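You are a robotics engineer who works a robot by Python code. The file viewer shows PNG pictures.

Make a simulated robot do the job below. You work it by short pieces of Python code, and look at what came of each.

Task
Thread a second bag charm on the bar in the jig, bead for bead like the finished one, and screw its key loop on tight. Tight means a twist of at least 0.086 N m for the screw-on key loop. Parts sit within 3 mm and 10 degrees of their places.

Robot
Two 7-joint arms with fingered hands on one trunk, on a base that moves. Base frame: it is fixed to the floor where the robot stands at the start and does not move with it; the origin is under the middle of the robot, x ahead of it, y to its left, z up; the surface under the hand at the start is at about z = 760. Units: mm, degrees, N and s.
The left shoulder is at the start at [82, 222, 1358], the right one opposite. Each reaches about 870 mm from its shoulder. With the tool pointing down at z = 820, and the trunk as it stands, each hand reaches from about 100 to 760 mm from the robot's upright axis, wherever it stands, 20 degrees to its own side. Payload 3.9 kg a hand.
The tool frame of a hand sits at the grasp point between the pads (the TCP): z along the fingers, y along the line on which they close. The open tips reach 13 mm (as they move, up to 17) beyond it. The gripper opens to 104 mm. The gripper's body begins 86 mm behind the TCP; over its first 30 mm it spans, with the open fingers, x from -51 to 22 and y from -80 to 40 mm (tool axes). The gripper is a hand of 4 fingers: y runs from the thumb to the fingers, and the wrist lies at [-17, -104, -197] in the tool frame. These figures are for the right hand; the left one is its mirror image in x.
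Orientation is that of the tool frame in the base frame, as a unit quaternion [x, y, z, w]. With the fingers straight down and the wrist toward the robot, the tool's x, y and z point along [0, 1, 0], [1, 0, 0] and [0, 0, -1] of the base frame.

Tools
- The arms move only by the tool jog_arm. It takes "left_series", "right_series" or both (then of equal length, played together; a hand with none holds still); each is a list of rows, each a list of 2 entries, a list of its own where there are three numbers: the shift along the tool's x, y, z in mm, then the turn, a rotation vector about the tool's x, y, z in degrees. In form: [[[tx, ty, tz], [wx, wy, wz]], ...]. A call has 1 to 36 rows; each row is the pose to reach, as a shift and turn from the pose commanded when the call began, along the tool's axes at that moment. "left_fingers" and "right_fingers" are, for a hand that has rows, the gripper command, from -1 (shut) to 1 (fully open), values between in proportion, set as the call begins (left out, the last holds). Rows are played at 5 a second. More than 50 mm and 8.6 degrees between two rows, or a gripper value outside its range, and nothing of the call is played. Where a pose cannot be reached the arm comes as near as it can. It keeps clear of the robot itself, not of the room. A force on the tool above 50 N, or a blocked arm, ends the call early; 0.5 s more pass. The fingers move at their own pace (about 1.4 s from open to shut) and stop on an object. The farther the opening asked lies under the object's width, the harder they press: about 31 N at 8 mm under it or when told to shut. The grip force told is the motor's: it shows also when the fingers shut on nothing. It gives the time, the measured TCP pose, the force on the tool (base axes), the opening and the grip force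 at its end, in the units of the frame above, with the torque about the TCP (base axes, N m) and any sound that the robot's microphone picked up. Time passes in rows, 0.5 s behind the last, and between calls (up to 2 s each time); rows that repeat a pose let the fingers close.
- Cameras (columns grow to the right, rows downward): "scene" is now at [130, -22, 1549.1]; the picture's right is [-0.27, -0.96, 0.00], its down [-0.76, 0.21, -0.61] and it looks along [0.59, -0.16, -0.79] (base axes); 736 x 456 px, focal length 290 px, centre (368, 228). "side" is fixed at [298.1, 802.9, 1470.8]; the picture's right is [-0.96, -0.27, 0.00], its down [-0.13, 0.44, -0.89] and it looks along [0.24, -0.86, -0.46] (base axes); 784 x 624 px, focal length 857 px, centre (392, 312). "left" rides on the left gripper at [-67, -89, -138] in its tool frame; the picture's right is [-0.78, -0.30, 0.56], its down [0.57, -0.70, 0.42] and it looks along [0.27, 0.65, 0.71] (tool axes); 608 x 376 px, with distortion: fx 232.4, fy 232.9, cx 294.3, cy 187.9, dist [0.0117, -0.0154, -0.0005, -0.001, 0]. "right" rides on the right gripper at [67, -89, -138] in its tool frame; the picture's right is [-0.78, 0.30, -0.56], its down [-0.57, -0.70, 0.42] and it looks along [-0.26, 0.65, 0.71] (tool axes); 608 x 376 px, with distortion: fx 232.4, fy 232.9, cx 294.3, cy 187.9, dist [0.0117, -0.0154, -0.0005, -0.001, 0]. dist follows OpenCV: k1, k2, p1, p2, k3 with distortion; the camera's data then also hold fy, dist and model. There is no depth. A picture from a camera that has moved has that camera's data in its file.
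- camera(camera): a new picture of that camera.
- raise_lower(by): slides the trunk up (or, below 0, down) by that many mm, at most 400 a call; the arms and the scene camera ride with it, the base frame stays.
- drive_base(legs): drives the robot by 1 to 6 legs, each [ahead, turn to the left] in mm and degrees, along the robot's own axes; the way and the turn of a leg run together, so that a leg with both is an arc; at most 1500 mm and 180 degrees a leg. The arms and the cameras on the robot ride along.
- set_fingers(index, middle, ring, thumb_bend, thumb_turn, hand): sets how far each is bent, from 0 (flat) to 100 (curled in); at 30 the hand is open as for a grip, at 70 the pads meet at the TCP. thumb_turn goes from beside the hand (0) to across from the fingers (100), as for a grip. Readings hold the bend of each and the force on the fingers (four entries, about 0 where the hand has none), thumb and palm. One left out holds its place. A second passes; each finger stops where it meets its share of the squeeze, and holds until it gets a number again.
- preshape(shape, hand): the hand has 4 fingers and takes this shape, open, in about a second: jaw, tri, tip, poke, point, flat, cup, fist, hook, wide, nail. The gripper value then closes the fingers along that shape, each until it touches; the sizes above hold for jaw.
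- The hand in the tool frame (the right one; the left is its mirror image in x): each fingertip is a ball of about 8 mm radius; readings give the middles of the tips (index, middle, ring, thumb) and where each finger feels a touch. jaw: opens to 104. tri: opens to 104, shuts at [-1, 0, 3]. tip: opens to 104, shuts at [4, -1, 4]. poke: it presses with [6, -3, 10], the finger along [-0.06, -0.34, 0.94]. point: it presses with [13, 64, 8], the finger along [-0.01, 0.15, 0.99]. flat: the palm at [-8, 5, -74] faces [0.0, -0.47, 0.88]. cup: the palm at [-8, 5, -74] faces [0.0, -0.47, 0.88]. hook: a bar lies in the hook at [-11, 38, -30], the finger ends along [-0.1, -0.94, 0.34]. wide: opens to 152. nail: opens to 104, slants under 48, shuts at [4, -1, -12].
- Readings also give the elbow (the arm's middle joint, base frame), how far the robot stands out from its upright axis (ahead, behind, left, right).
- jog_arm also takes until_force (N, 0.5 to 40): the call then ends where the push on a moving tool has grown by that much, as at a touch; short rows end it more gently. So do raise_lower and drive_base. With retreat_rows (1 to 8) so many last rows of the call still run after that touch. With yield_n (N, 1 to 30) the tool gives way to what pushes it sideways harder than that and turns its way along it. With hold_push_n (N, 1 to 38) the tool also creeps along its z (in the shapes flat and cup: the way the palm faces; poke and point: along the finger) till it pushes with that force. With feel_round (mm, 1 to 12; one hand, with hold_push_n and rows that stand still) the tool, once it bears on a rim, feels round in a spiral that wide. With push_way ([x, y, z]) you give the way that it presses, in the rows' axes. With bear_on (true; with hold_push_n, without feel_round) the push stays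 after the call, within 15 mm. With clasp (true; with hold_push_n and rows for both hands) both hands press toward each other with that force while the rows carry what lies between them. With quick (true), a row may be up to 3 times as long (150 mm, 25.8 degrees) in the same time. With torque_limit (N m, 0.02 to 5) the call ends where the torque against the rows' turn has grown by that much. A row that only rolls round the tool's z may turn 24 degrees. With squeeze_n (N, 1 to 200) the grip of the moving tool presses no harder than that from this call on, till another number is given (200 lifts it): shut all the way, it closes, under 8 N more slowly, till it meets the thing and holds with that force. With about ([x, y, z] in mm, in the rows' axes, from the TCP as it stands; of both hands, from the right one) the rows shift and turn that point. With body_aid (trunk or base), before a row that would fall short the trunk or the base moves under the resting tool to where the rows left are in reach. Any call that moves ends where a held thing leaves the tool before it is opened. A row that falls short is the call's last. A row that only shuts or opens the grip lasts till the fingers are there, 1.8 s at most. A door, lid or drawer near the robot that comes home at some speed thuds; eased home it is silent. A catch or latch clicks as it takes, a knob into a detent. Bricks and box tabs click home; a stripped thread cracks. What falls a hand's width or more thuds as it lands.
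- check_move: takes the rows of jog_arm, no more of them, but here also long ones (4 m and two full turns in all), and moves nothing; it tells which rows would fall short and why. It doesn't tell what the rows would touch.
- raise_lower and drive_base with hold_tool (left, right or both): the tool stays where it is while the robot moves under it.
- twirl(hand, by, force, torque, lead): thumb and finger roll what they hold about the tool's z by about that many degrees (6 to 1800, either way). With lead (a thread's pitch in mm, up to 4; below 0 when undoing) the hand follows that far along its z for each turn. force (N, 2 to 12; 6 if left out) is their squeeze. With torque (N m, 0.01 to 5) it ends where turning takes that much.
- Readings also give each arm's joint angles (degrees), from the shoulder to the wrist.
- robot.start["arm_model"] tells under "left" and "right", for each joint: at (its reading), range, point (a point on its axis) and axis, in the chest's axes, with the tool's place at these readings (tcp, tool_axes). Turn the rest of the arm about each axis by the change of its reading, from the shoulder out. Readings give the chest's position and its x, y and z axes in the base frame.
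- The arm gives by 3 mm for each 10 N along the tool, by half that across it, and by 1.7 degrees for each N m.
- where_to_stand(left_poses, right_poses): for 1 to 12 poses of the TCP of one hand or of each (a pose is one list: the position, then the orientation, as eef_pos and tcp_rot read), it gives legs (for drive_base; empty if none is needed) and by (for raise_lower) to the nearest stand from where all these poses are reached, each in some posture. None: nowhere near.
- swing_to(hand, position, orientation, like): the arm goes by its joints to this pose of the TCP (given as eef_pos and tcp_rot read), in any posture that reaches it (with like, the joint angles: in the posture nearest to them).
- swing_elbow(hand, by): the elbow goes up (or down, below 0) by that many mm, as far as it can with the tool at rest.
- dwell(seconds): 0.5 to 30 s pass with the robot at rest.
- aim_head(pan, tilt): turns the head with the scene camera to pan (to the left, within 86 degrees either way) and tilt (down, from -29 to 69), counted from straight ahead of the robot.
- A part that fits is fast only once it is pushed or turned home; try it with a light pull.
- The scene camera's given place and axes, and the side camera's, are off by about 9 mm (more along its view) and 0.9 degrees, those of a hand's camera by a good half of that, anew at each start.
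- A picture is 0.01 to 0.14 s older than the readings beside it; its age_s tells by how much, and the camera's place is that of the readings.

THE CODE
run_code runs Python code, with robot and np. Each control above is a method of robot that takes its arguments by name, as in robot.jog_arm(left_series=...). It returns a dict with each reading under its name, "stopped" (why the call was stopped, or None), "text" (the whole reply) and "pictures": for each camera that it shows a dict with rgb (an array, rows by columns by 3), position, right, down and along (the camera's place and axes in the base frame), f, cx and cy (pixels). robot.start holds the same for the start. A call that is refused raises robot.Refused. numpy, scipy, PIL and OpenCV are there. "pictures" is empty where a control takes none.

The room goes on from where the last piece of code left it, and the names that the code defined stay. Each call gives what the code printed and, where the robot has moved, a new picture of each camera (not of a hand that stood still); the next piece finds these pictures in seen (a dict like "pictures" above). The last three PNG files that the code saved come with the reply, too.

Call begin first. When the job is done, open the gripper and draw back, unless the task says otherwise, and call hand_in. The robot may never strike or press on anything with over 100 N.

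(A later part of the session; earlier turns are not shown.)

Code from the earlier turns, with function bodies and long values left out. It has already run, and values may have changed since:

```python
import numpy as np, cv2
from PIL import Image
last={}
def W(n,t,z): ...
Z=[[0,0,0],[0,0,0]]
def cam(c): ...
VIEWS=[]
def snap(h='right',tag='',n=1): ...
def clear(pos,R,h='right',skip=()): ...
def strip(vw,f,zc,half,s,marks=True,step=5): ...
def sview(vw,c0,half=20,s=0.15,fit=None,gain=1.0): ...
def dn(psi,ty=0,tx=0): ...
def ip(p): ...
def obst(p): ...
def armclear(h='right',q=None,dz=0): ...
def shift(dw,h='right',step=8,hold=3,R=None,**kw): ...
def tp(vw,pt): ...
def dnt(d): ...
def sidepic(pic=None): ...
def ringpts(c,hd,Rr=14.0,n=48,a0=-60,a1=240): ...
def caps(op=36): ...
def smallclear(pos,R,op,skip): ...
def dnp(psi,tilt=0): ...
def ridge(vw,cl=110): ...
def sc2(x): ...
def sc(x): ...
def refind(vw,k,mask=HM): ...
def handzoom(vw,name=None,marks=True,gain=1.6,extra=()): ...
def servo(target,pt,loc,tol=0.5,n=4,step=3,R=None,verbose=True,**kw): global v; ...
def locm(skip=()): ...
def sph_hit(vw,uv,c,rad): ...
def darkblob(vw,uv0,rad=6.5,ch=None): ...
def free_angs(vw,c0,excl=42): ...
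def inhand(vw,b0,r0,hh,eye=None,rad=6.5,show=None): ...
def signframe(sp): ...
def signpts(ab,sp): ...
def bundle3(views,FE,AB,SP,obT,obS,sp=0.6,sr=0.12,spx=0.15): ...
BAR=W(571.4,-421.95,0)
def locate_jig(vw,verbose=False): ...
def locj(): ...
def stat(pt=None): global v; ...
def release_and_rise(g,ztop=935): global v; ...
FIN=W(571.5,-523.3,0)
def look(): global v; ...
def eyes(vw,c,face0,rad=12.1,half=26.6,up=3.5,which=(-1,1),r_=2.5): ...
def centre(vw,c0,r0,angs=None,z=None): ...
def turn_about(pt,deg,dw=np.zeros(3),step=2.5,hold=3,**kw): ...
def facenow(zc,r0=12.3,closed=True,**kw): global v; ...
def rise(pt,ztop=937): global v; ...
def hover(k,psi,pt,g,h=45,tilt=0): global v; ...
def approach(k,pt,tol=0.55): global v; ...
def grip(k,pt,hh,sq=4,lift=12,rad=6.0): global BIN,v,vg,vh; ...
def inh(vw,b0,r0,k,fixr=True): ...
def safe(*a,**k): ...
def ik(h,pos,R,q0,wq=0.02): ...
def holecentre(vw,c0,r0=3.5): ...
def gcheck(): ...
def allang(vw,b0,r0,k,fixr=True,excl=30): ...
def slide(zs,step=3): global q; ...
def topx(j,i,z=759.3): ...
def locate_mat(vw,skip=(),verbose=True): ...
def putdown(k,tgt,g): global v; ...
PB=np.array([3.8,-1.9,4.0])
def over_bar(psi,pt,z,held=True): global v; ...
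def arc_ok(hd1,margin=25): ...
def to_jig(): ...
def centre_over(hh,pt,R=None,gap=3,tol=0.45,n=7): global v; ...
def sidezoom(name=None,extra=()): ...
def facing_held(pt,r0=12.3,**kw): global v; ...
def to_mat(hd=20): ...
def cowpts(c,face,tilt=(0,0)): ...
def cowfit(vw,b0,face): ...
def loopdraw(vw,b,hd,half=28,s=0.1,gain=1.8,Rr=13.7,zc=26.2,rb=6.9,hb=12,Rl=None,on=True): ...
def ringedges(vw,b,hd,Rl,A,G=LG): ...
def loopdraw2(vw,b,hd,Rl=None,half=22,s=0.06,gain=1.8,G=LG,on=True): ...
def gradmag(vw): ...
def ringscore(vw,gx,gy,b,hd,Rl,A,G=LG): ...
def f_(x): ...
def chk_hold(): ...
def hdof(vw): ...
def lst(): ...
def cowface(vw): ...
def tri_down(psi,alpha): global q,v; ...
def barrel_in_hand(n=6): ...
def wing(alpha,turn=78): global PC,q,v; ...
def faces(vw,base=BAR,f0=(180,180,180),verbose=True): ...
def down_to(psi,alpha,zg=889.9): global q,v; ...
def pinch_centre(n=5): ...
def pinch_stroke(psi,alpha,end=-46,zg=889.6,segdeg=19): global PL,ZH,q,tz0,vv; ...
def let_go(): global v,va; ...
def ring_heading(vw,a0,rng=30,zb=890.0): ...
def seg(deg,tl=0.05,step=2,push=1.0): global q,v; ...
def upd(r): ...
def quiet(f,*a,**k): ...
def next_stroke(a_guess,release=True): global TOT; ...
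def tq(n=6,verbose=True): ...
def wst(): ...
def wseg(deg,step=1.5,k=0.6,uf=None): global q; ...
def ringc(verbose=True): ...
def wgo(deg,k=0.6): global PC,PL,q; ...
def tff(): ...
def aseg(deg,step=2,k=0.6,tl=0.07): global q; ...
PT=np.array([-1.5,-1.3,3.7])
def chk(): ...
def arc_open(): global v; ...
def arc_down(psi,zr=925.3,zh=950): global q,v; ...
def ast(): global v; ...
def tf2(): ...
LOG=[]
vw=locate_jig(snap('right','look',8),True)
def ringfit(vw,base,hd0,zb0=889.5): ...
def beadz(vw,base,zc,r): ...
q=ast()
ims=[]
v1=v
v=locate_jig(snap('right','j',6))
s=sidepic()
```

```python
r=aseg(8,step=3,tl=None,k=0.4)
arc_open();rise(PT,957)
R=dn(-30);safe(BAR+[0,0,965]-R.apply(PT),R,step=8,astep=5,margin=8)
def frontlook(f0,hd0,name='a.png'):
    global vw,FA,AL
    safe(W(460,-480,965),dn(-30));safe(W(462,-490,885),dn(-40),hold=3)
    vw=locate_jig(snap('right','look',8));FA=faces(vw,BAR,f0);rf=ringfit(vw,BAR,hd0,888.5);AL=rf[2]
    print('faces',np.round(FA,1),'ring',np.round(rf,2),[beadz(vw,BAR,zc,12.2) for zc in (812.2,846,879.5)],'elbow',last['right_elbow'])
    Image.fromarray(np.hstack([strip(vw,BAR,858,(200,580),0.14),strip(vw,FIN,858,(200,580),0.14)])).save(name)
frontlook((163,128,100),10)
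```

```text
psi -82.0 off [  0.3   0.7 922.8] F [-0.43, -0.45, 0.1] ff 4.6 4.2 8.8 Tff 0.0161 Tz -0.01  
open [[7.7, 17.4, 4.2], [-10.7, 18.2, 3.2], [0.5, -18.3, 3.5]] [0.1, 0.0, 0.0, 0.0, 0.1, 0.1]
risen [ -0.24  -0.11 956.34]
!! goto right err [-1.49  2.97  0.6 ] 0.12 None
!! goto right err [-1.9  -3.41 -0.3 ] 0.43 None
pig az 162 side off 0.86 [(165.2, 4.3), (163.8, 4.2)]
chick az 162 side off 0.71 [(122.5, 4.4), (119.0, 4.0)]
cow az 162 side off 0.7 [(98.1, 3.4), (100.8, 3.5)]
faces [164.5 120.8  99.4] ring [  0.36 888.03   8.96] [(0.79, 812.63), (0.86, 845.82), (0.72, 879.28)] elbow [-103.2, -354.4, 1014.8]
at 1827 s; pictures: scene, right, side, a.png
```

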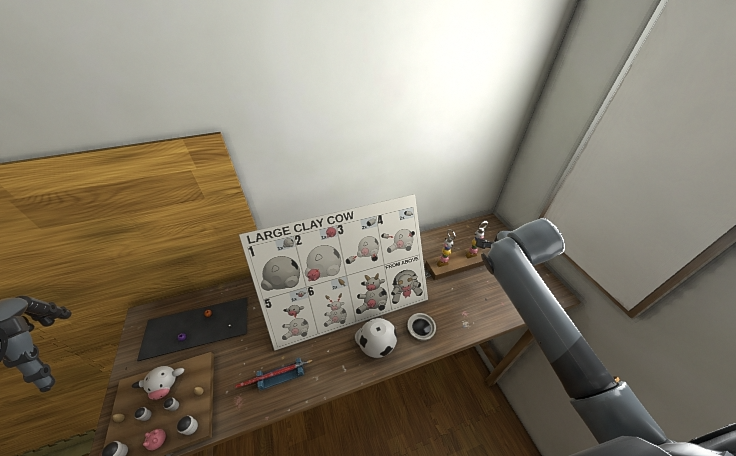

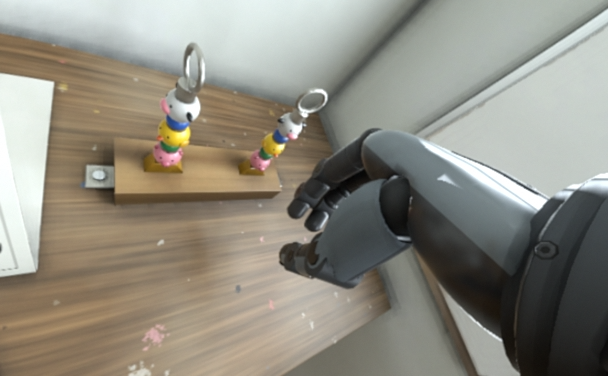

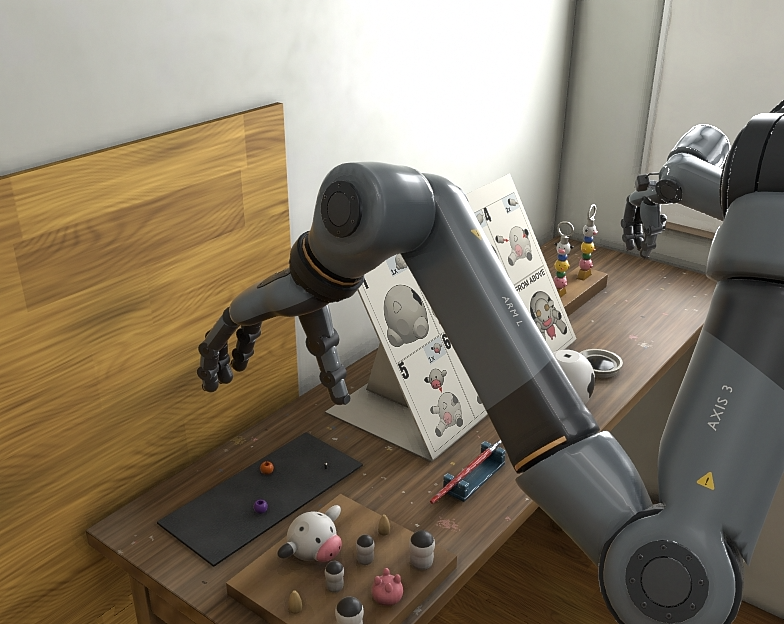

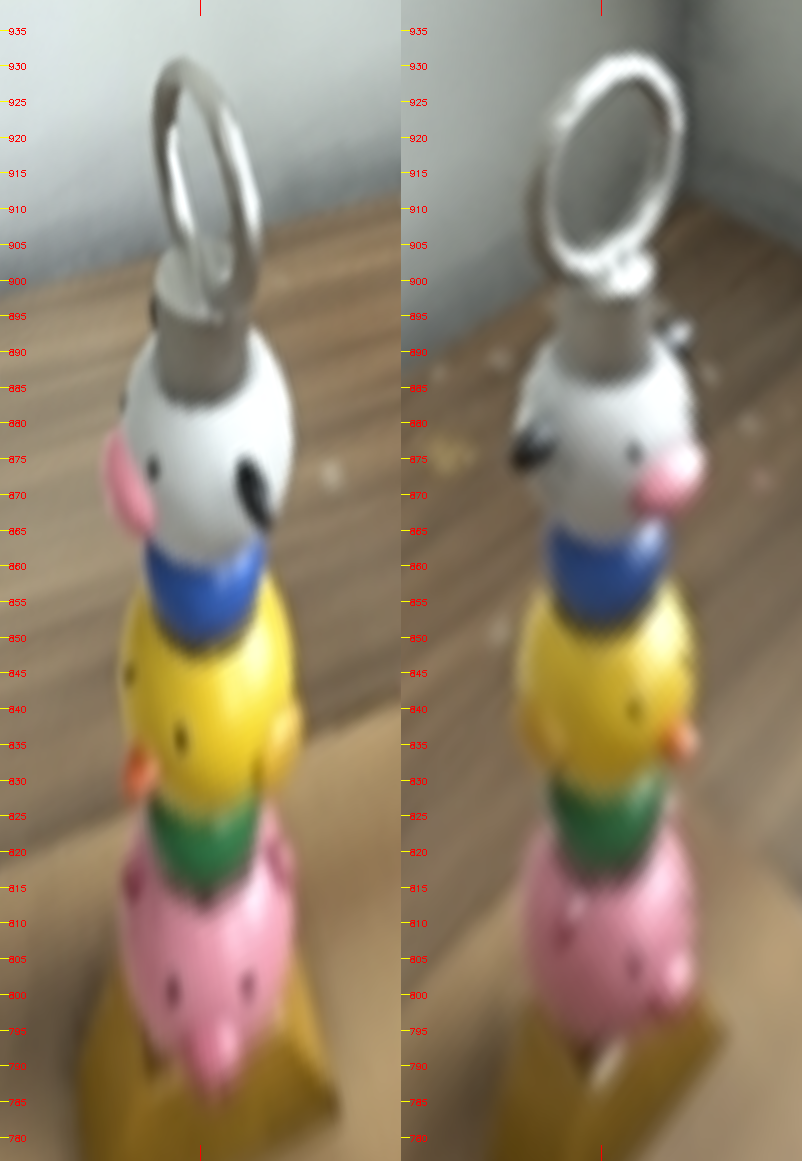

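```python
for psi in (-47,-41,-30,30,60,75):
    R=dn(psi);pos=BAR+[0,0,879.3]-R.apply(PB)
    c=clear(pos,R);print(psi,{k:int(x) for k,x in sorted(c.items(),key=lambda a:a[1])[:4]})
```

```text
-47 {'bar': -14, 'fin': 8, 'sign': 43, 'table': 107}
-41 {'bar': -14, 'fin': 11, 'sign': 50, 'table': 107}
-30 {'bar': -14, 'fin': 19, 'sign': 57, 'back': 106}
30 {'bar': -14, 'sign': 33, 'fin': 46, 'back': 93}
60 {'bar': -14, 'sign': 15, 'fin': 27, 'back': 98}
75 {'bar': -14, 'sign': 12, 'fin': 21, 'rwall': 96}
at 1827 s; pictures: none, as the robot has not moved
```

```python
safe(W(470,-470,975),dn(-40));R=dn(-41);safe(BAR+[0,0,965]-R.apply(PB),R,step=15,astep=5,margin=8,hold=2)
upd(robot.jog_arm(right_series=[Z]*2,squeeze_n=10))
upd(robot.set_fingers(hand='right',index=55,middle=45,thumb_bend=55));upd(robot.dwell(seconds=1));print(last['right_fingertips'],last['right_bend'],last['right_elbow'])
tips=np.array(last['right_fingertips']);PB2=(tips[0]+tips[3])/2;print(PB2)
PB2=np.array([4.2,PB2[1],3.5])
v=locj();servo(BAR+[0,0,944],PB2,locj,tol=0.6,n=1,step=4)
for z_ in (915,895):
    r=shift(BAR+[0,0,z_]-tp(v,PB2),step=4,until_force=1.5);v=locj();print(dnt(tp(v,PB2)-BAR),last['right_finger forces']);assert not r['stopped']
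handzoom(v,'a.png',gain=1.2);print(armclear(dz=-16))
```

```text
!! goto right err [ 2.99  1.74 -1.  ] 0.47 None
[[9.1, 26.1, 3.6], [-10.5, 39.6, 4.5], [-29.9, -7.3, -53.6], [-0.4, -29.0, 3.6]] [55.0, 45.0, 95.0, 54.0, 100.0] [11.0, -399.3, 1034.1]
[ 4.35 -1.45  3.6 ]
  servo err [ 0.02  0.72 -0.42]
[ -0.53  -0.08 914.08] [0.0, 0.0, 0.0, 0.0, 0.0, 0.0]
[  0.15  -0.93 895.35] [0.0, 0.0, 0.1, 0.0, 0.0, 0.1]
{'sign': 118, 'bar': 164, 'fin': 172, 'table': 181}
at 1839 s; pictures: scene, right, side, a.png
```

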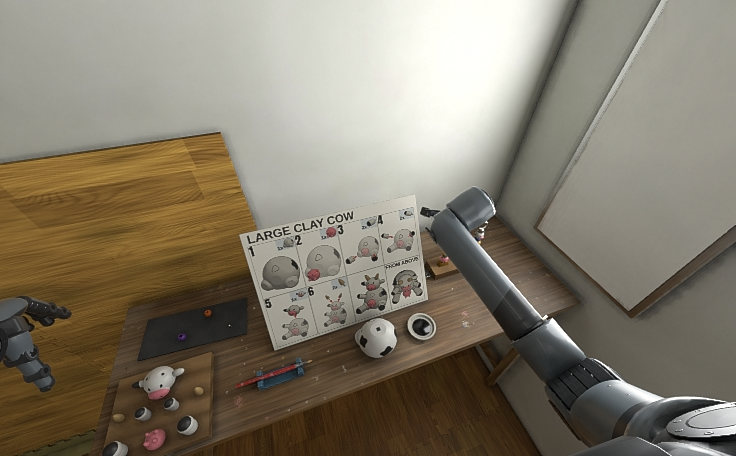

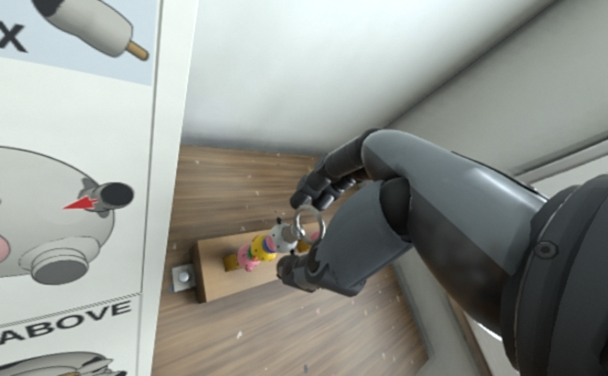

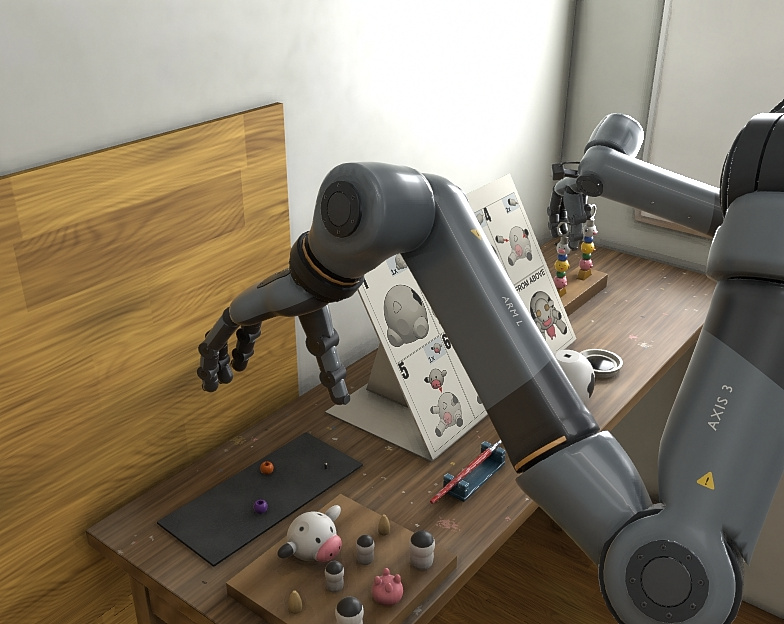

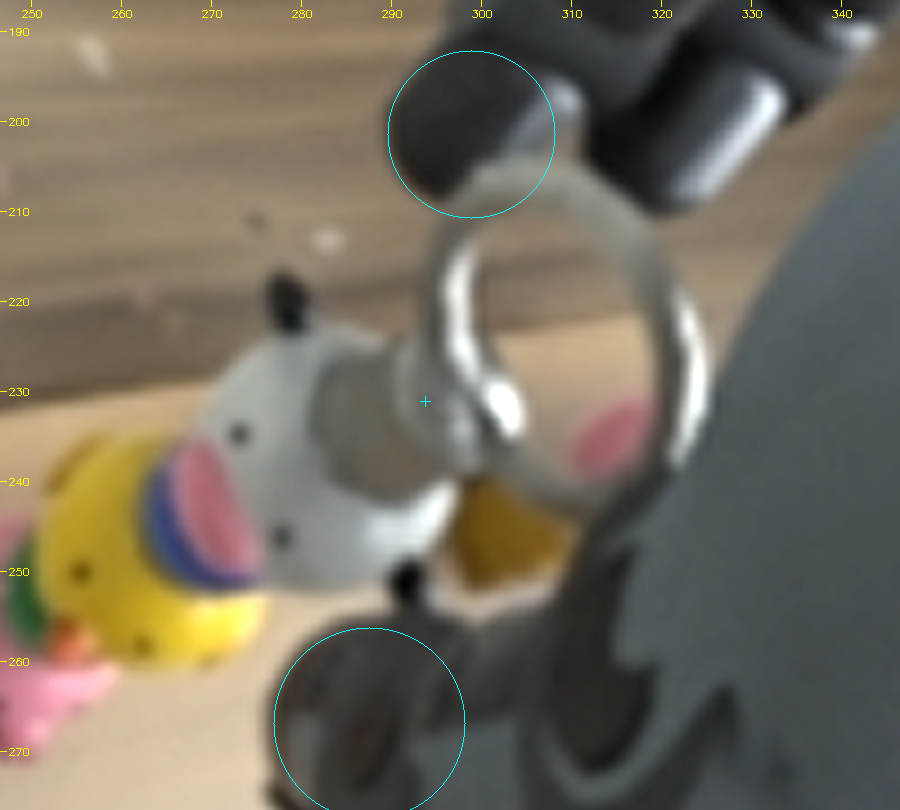

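```python
def seek(pt,tgt,txy=0.6,tz=0.6,n=6):
    global v,q
    for i in range(n):
        e=tgt-tp(v,pt)
        if np.linalg.norm(e[:2])<txy and abs(e[2])<tz: break
        r=shift(e*(0.9 if i==0 else 0.7),step=2.5,until_force=1.5);v=locj();print('  err',dnt(tp(v,pt)-tgt),last['right_finger forces']);assert not r['stopped']
    q=tp(v,pt)
PB2=np.array([4.2,0.0,3.5])
seek(PB2,BAR+[0,0,879.0])
upd(robot.set_fingers(hand='right',index=58,thumb_bend=58));upd(robot.dwell(seconds=0.5));print(last['right_fingertips'],last['right_finger forces'],last.get('right_touch'))
v=locj();a1=handzoom(v,gain=1.2);s1=sidezoom()
Image.fromarray(a1).save('a.png');Image.fromarray(s1).save('c.png')
```

```text
err [0.76 1.16 0.79] [0.0, 0.1, 0.1, 0.0, 0.1, 0.0]
  err [ 0.48 -0.13 -0.34] [0.1, 0.0, 0.0, 0.0, 0.0, 0.0]
[[9.9, 23.3, 4.8], [-10.8, 41.0, 3.7], [-29.9, -7.3, -53.6], [-0.3, -25.6, 3.8]] [0.0, 0.1, 0.0, 0.0, 0.0, 0.0] None
at 1843 s; pictures: scene, right, side, a.png, c.png
```

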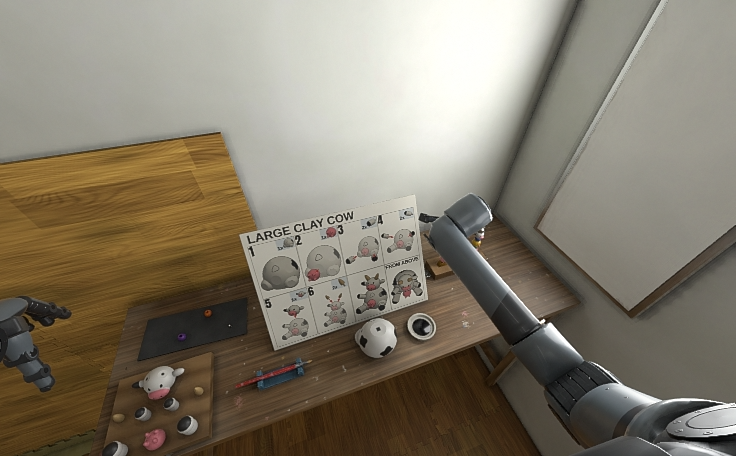

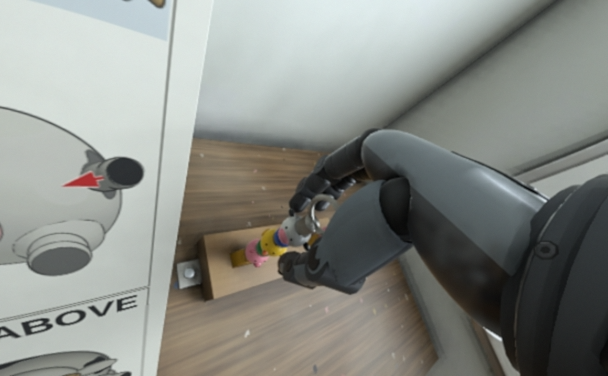

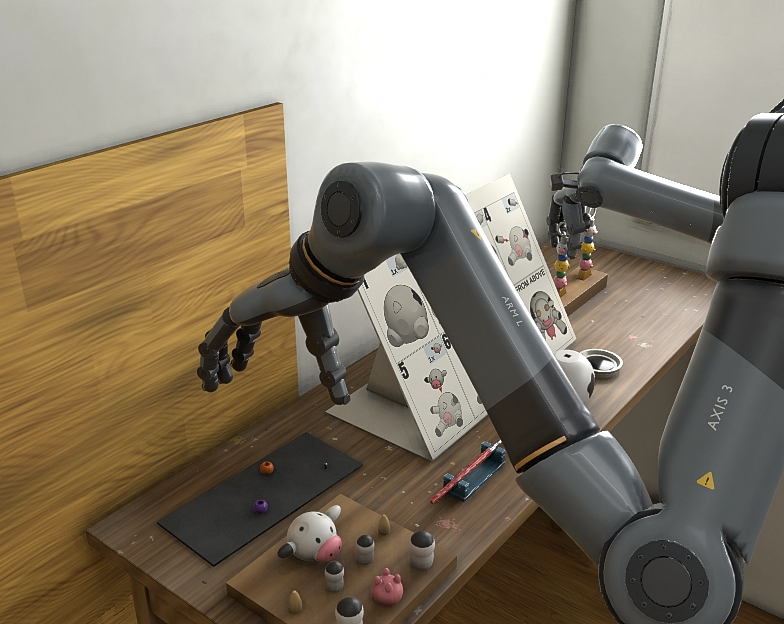

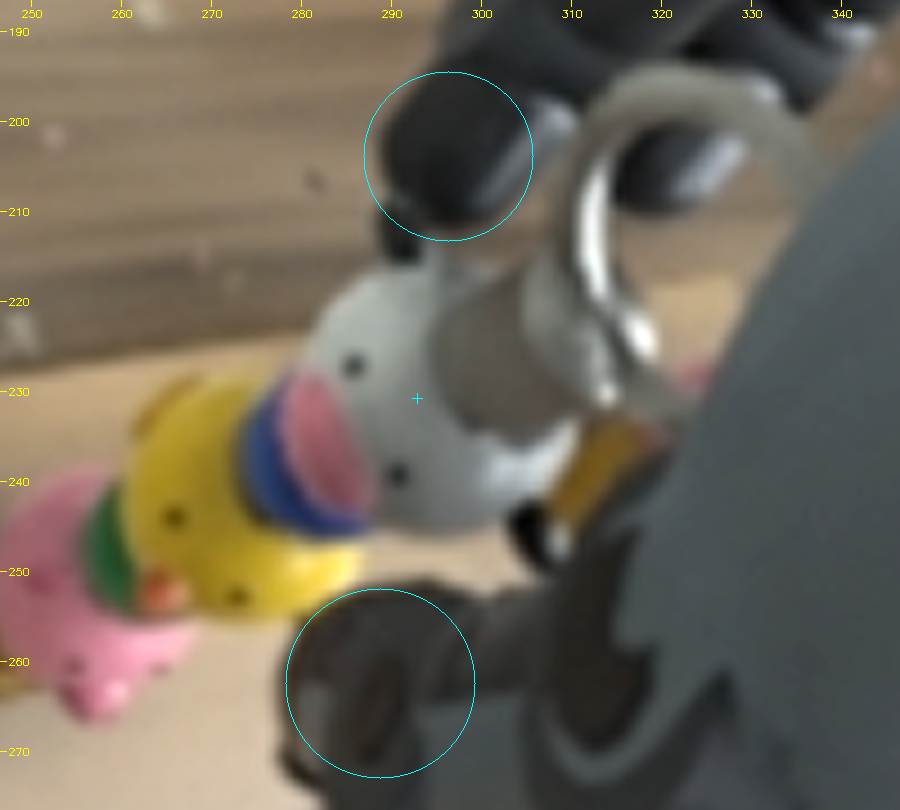

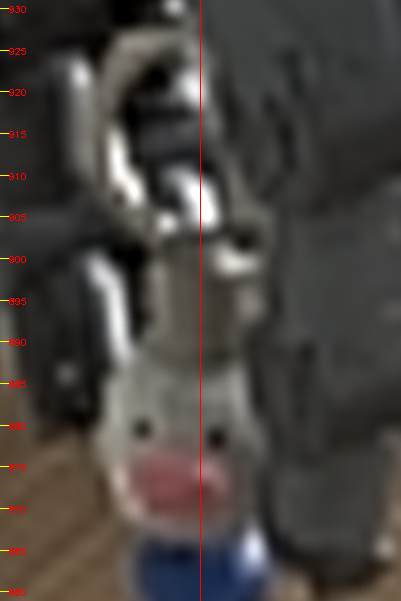

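```python
def cst():
    global v
    v=locj();q=tp(v,PB2);ff=last['right_finger forces']
    print('psi',round(hdof(v),1),'off',dnt(q-BAR).round(1),'F',last.get('right_mean force'),'ff',ff[0],ff[4],'Tz',last['right_wrist_torque'][2],'touch',last.get('right_touch'),'tips',last['right_fingertips'][0],last['right_fingertips'][3],last['stopped'] or '',last['text'][last['text'].find('head pan'):][30:]);return q
upd(robot.set_fingers(hand='right',index=70,thumb_bend=70));upd(robot.dwell(seconds=1.5));q=cst()
c=pinch_centre(4);print(c)
handzoom(v,'a.png',gain=1.2);sidezoom('c.png');
```

```text
psi -40.8 off [  0.6   0.2 881.1] F [-0.23, 1.06, 6.17] ff 2.0 2.5 Tz 0.02 touch [[7.3, 13.6, 6.7], None, None, [1.9, -7.0, 3.9]] tips [7.8, 17.0, 5.9] [1.2, -10.1, 3.3]  
[4.12 3.72 4.1 ]
at 1850 s; pictures: scene, right, side, a.png, c.png
```

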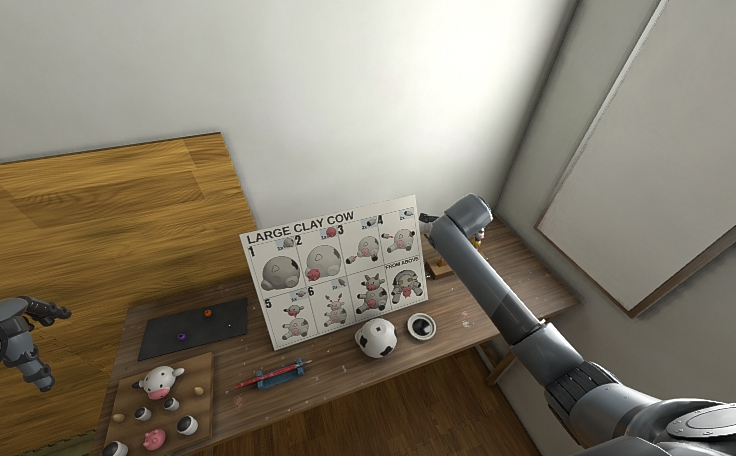

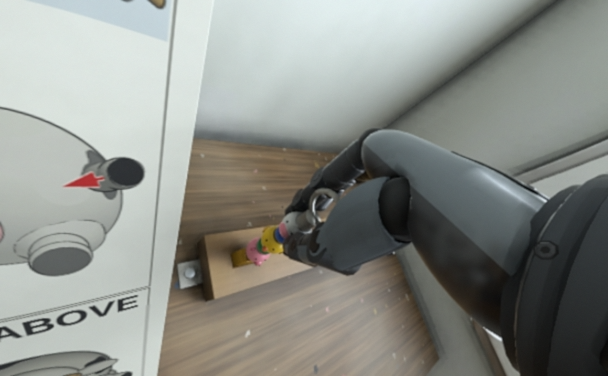

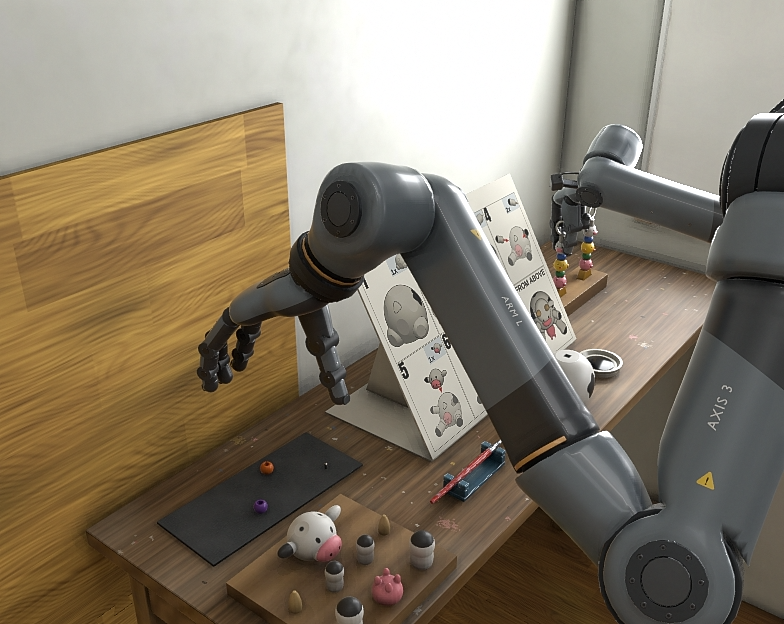

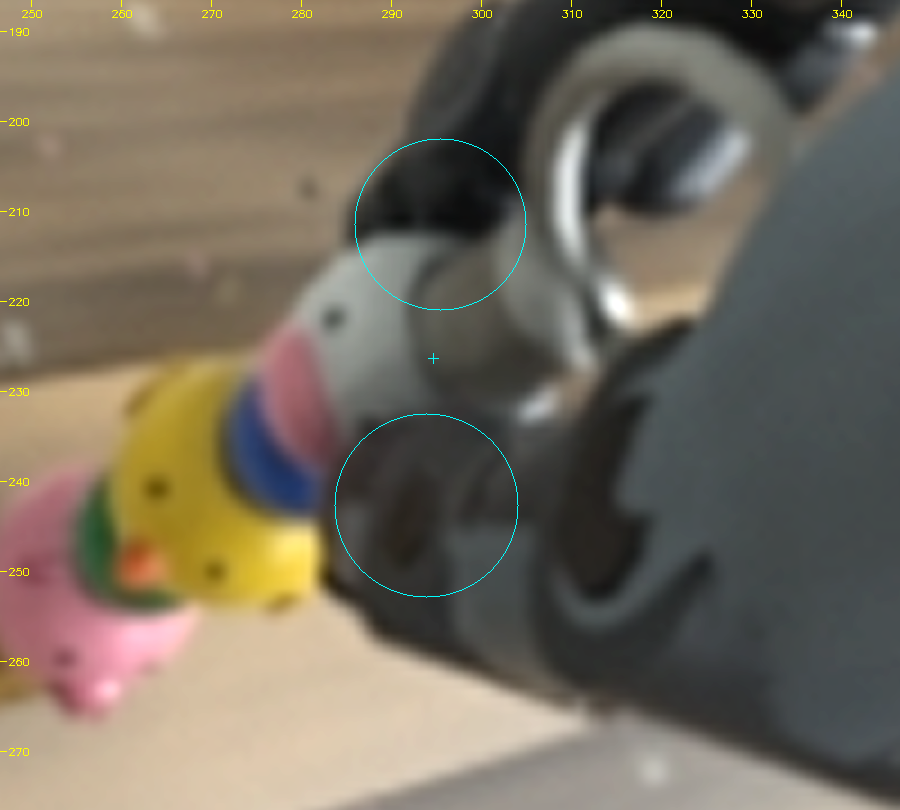

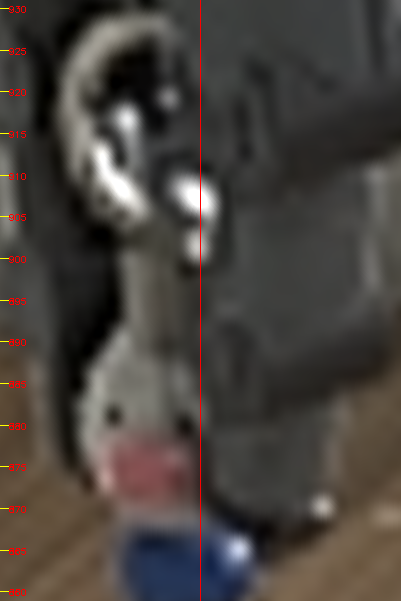

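```python
print([l for l in last['text'].split('\n') if l.startswith('right')])
upd(robot.set_fingers(hand='right',index=57,thumb_bend=56));upd(robot.dwell(seconds=1.5));q=cst();print(last['right_finger forces'])
handzoom(v,'a.png',gain=1.2);sidezoom('c.png');
```

```text
['right_eef_pos: [369.1, -605.8, 883.0]', 'right_tcp_rot: [0.972, 0.234, 0.001, -0.001]', 'right_force: [-0.2, 0.9, 0.1]', 'right_mean force: [0.46, 0.59, 0.05]', 'right_wrist_torque: [0.05, 0.02, 0.02]', 'right_opening: 13.6', 'right_gripper_force: 2.3', 'right_shape: fingers', 'right_bend: [59.0, 45.0, 95.0, 69.0, 100.0]', 'right_finger forces: [2.0, 0.0, 0.1, 0.0, 2.8, 0.0]', 'right_fingertips: [[8.4, 16.4, 7.2], [-10.8, 41.0, 3.7], [-29.9, -7.3, -53.6], [0.1, -10.2, 3.0]]', 'right_touch: [[6.9, 13.5, 5.2], -, -, [1.1, -6.6, 3.5]]', 'right_joint angles: [12.9, 25.8, -10.3, 91.9, -0.3, -75.2, 51.2]', 'right_elbow: [-6.9, -379.2, 1021.5]']
psi -40.8 off [  0.5  -0.1 878.8] F [-0.09, -0.13, 0.27] ff 0.1 0.0 Tz 0.0 touch None tips [9.1, 25.7, 7.0] [-1.2, -27.0, 3.6]  
[0.1, 0.0, 0.0, 0.0, 0.0, 0.0]
at 1855 s; pictures: scene, right, side, a.png, c.png
```

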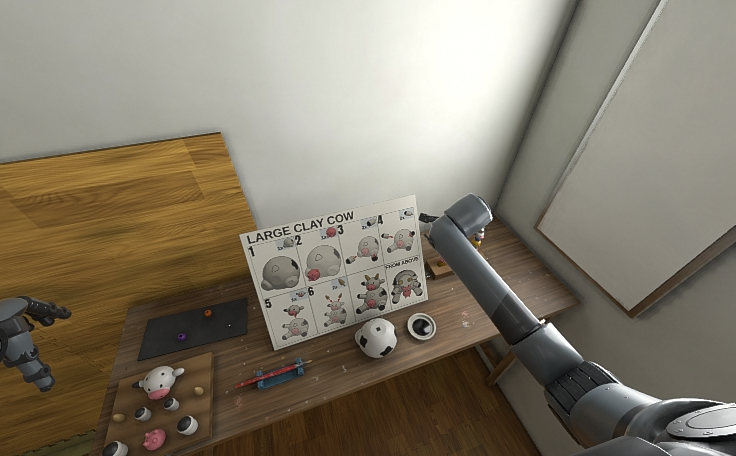

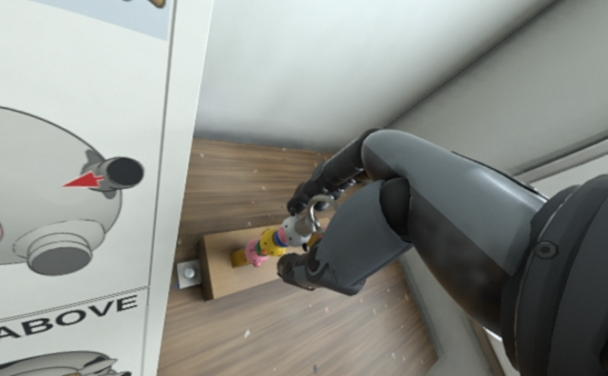

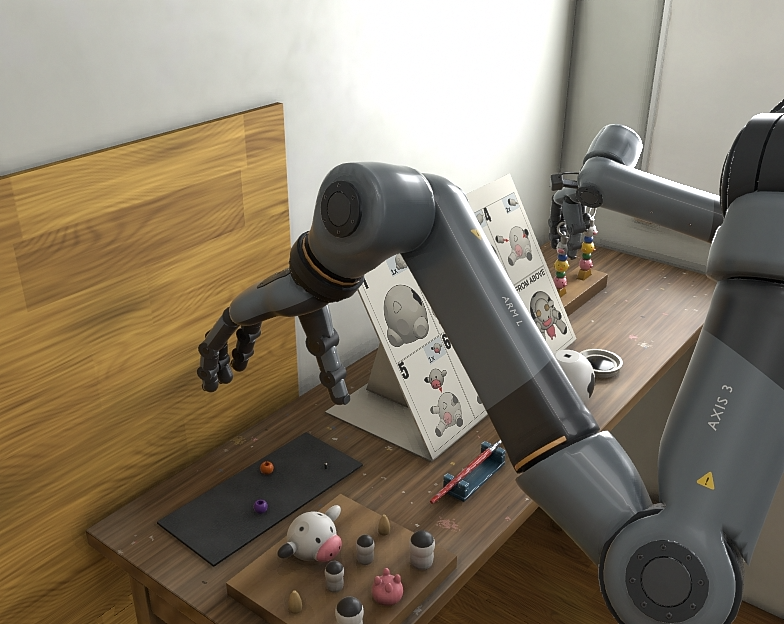

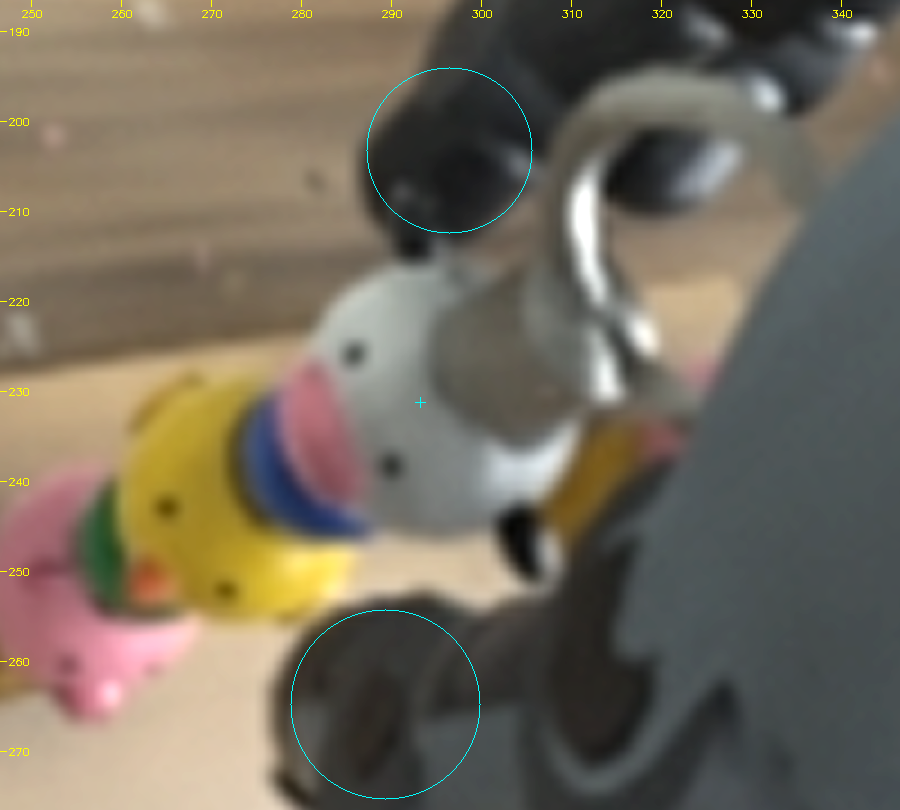

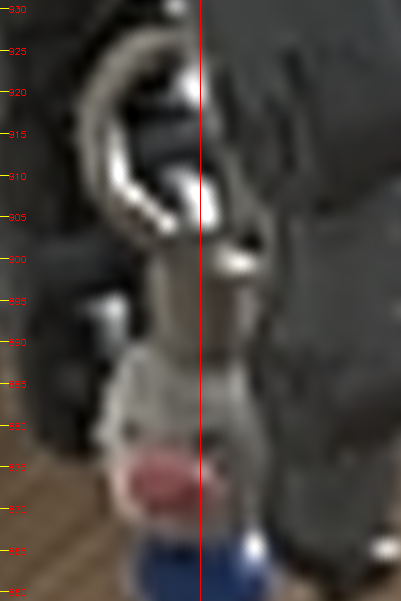

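```python
prev=None
for x in VIEWS:
    if x.get('hand')!='right' or 'tips' not in x: continue
    t=x['tips'];sep=np.linalg.norm(t[0]-t[3])
    if sep<45 and t[1][2]<-20:
        s_=(x['tag'],round(sep))
        if prev is None or abs(sep-prev)>1.5: print(x['i'],x['tag'],round(sep,1),t[0],t[3],round(x['tcp'][2]))
        prev=sep
    else: prev=None
```

```text
25 closed 35.1 [ 7.6 15.1  3.4] [  0.6 -19.3   3. ] 780
30 open 44.4 [ 9.  20.9  4.5] [ -0.1 -22.6   3.7] 780
38 m 35.5 [ 7.7 15.6  4.9] [ -0.1 -19.    2.6] 777
50 j 36.3 [ 7.8 15.7  3.8] [  0.2 -19.8   3.3] 871
65 j 33.9 [ 7.6 14.8  3.9] [ -0.2 -18.2   3.1] 818
69 m 43.4 [ 9.1 20.3  3.5] [  0.6 -22.3   2.8] 824
74 m 26.9 [ 7.4 10.1  3.8] [  0.3 -15.8   2.7] 779
76 m 28.6 [ 7.7 11.8  4.1] [  0.3 -15.8   2.7] 791
78 j 13.4 [7.  2.9 3.5] [-0.4 -8.1  1.7] 934
79 g 42.5 [ 8.9 19.6  4.3] [ -0.3 -21.9   2.6] 852
82 j 39.6 [  9.   18.  -11.5] [  1.1 -20.8 -13.1] 755
93 j 28.2 [  8.4  10.2 -11.6] [ -0.1 -16.6 -13. ] 755
108 j 40.5 [  8.2  18.9 -11.7] [  0.4 -20.8 -12.7] 821
118 m 37.2 [ 7.7 15.6  4.7] [  0.1 -20.8   2.8] 778
129 m 34.7 [ 9.2 14.2  3.8] [  0.4 -19.3   2.7] 778
141 m 39.0 [  8.8  18.1 -11.5] [  0.9 -20.1 -12.4] 812
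142 m 43.3 [  9.   19.7 -12.6] [ -0.4 -22.6 -12.6] 812
148 m 28.8 [  8.3  10.  -11.8] [ -0.3 -17.4 -14. ] 761
161 j 39.9 [  8.8  17.8 -12. ] [  0.2 -21.1 -13.2] 856
173 m 35.2 [ 8.  16.4  3.9] [ -0.1 -17.8   2.5] 779
175 m 36.9 [ 7.8 17.2  4.6] [ -1.2 -18.5   2.8] 797
185 m 35.2 [ 7.5 16.5  5.8] [ -1.1 -17.5   3.3] 779
250 j 32.8 [ 7.9 14.8  3.7] [  0.  -17.    2.9] 960
255 j 29.7 [ 8.6 13.4  4.1] [ -0.1 -15.    2.5] 920
259 j 29.6 [ 7.9 15.1  3.7] [ -0.3 -13.3   2.1] 920
261 j 33.0 [ 7.9 15.3  3.6] [  0.2 -16.8   2.9] 918
280 j 35.6 [ 8.5 16.4  5. ] [  0.3 -18.2   2.9] 957
285 j 26.4 [ 7.6 11.3  2.8] [  0.4 -14.1   1.9] 920
286 j 30.6 [ 8.3 13.2  3.8] [  0.4 -16.4   3.1] 920
288 j 36.6 [ 8.  16.4  2.9] [  0.2 -19.4   3.2] 920
at 1855 s; pictures: none, as the robot has not moved
```

```python
upd(robot.set_fingers(hand='right',index=52,thumb_bend=54));print(last['right_fingertips'])
upd(robot.set_fingers(hand='right',index=59,thumb_bend=58));upd(robot.dwell(seconds=0.5));print(last['right_fingertips'],last['right_finger forces'])
upd(robot.jog_arm(right_series=[Z]*2,squeeze_n=4))
upd(robot.set_fingers(hand='right',index=63,thumb_bend=62));upd(robot.dwell(seconds=2.5));q=cst()
upd(robot.dwell(seconds=1));q=cst()
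handzoom(v,'a.png',gain=1.2);sidezoom('c.png');
```

```text
[[10.3, 37.4, 7.3], [-10.8, 41.0, 3.7], [-29.9, -7.3, -53.6], [-2.3, -28.8, 2.6]]
[[10.7, 34.8, 6.4], [-10.8, 41.0, 3.7], [-29.9, -7.3, -53.6], [-1.2, -24.5, 2.6]] [0.0, 0.0, 0.1, 0.0, 0.1, 0.1]
psi -40.8 off [  0.4  -0.1 878.8] F [-0.15, -0.12, 0.13] ff 0.0 0.1 Tz 0.0 touch None tips [8.6, 25.9, 7.1] [-0.7, -18.6, 3.5]  
psi -40.8 off [  0.4  -0.1 878.8] F [-0.22, 0.25, 0.17] ff 0.0 0.1 Tz 0.0 touch None tips [8.6, 25.9, 7.1] [-0.7, -18.6, 3.5]
at 1863 s; pictures: scene, right, side, a.png, c.png
```

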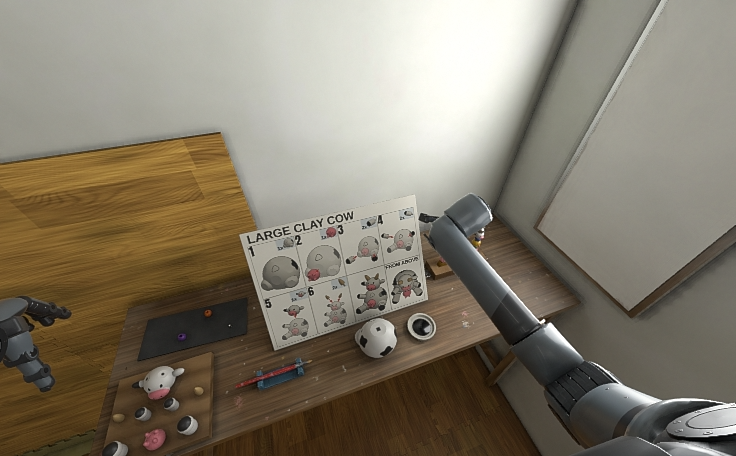

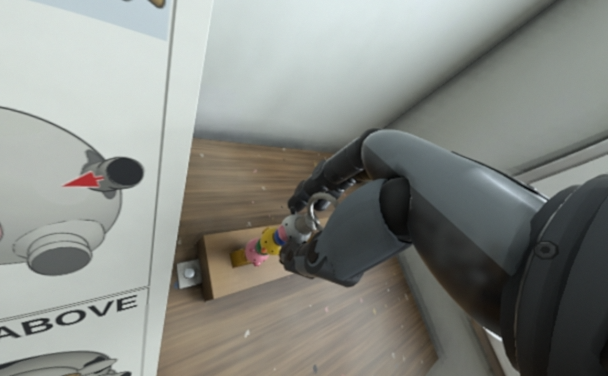

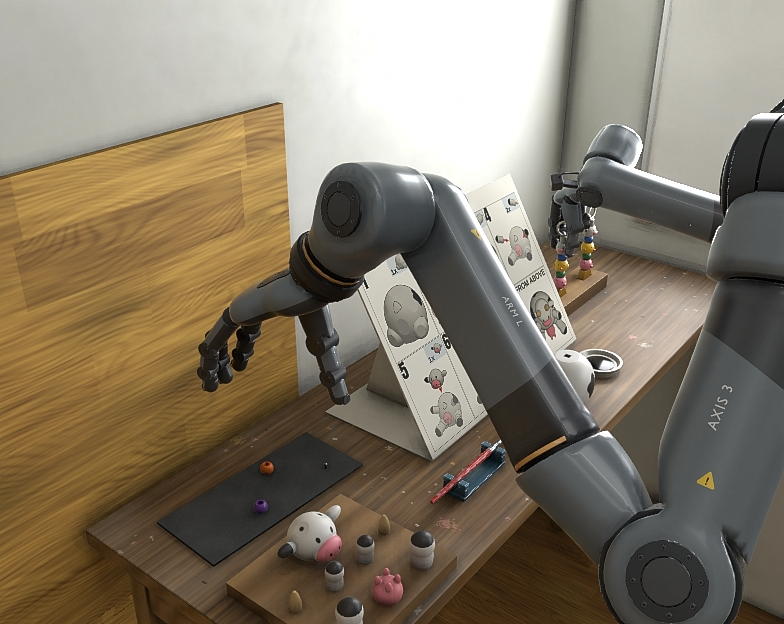

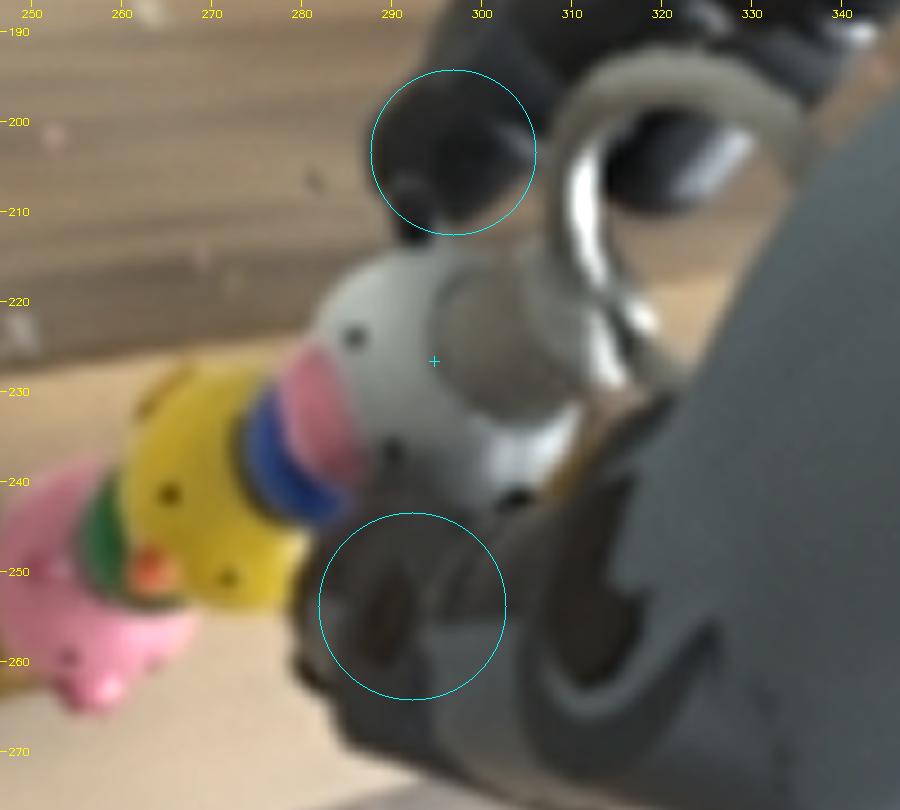

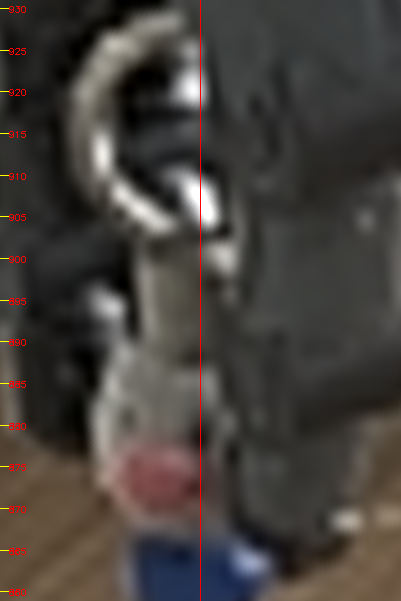

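```python
print(last['right_bend'])
upd(robot.set_fingers(hand='right',index=71));upd(robot.dwell(seconds=3));q=cst();print(last['right_bend'])
upd(robot.dwell(seconds=1));q=cst()
handzoom(v,'a.png',gain=1.2);sidezoom('c.png');
```

```text
[53.0, 45.0, 95.0, 62.0, 100.0]
psi -40.8 off [  0.4  -0.1 878.9] F [-0.1, -0.1, 0.62] ff 0.0 0.0 Tz 0.0 touch None tips [8.0, 18.5, 7.4] [0.4, -18.9, 2.5]  
[56.0, 45.0, 95.0, 62.0, 100.0]
psi -40.8 off [  0.4  -0.1 878.9] F [-0.16, 0.09, 0.73] ff 0.0 0.1 Tz 0.0 touch None tips [8.0, 18.5, 7.4] [0.4, -18.9, 2.5]
at 1870 s; pictures: scene, right, side, a.png, c.png
```

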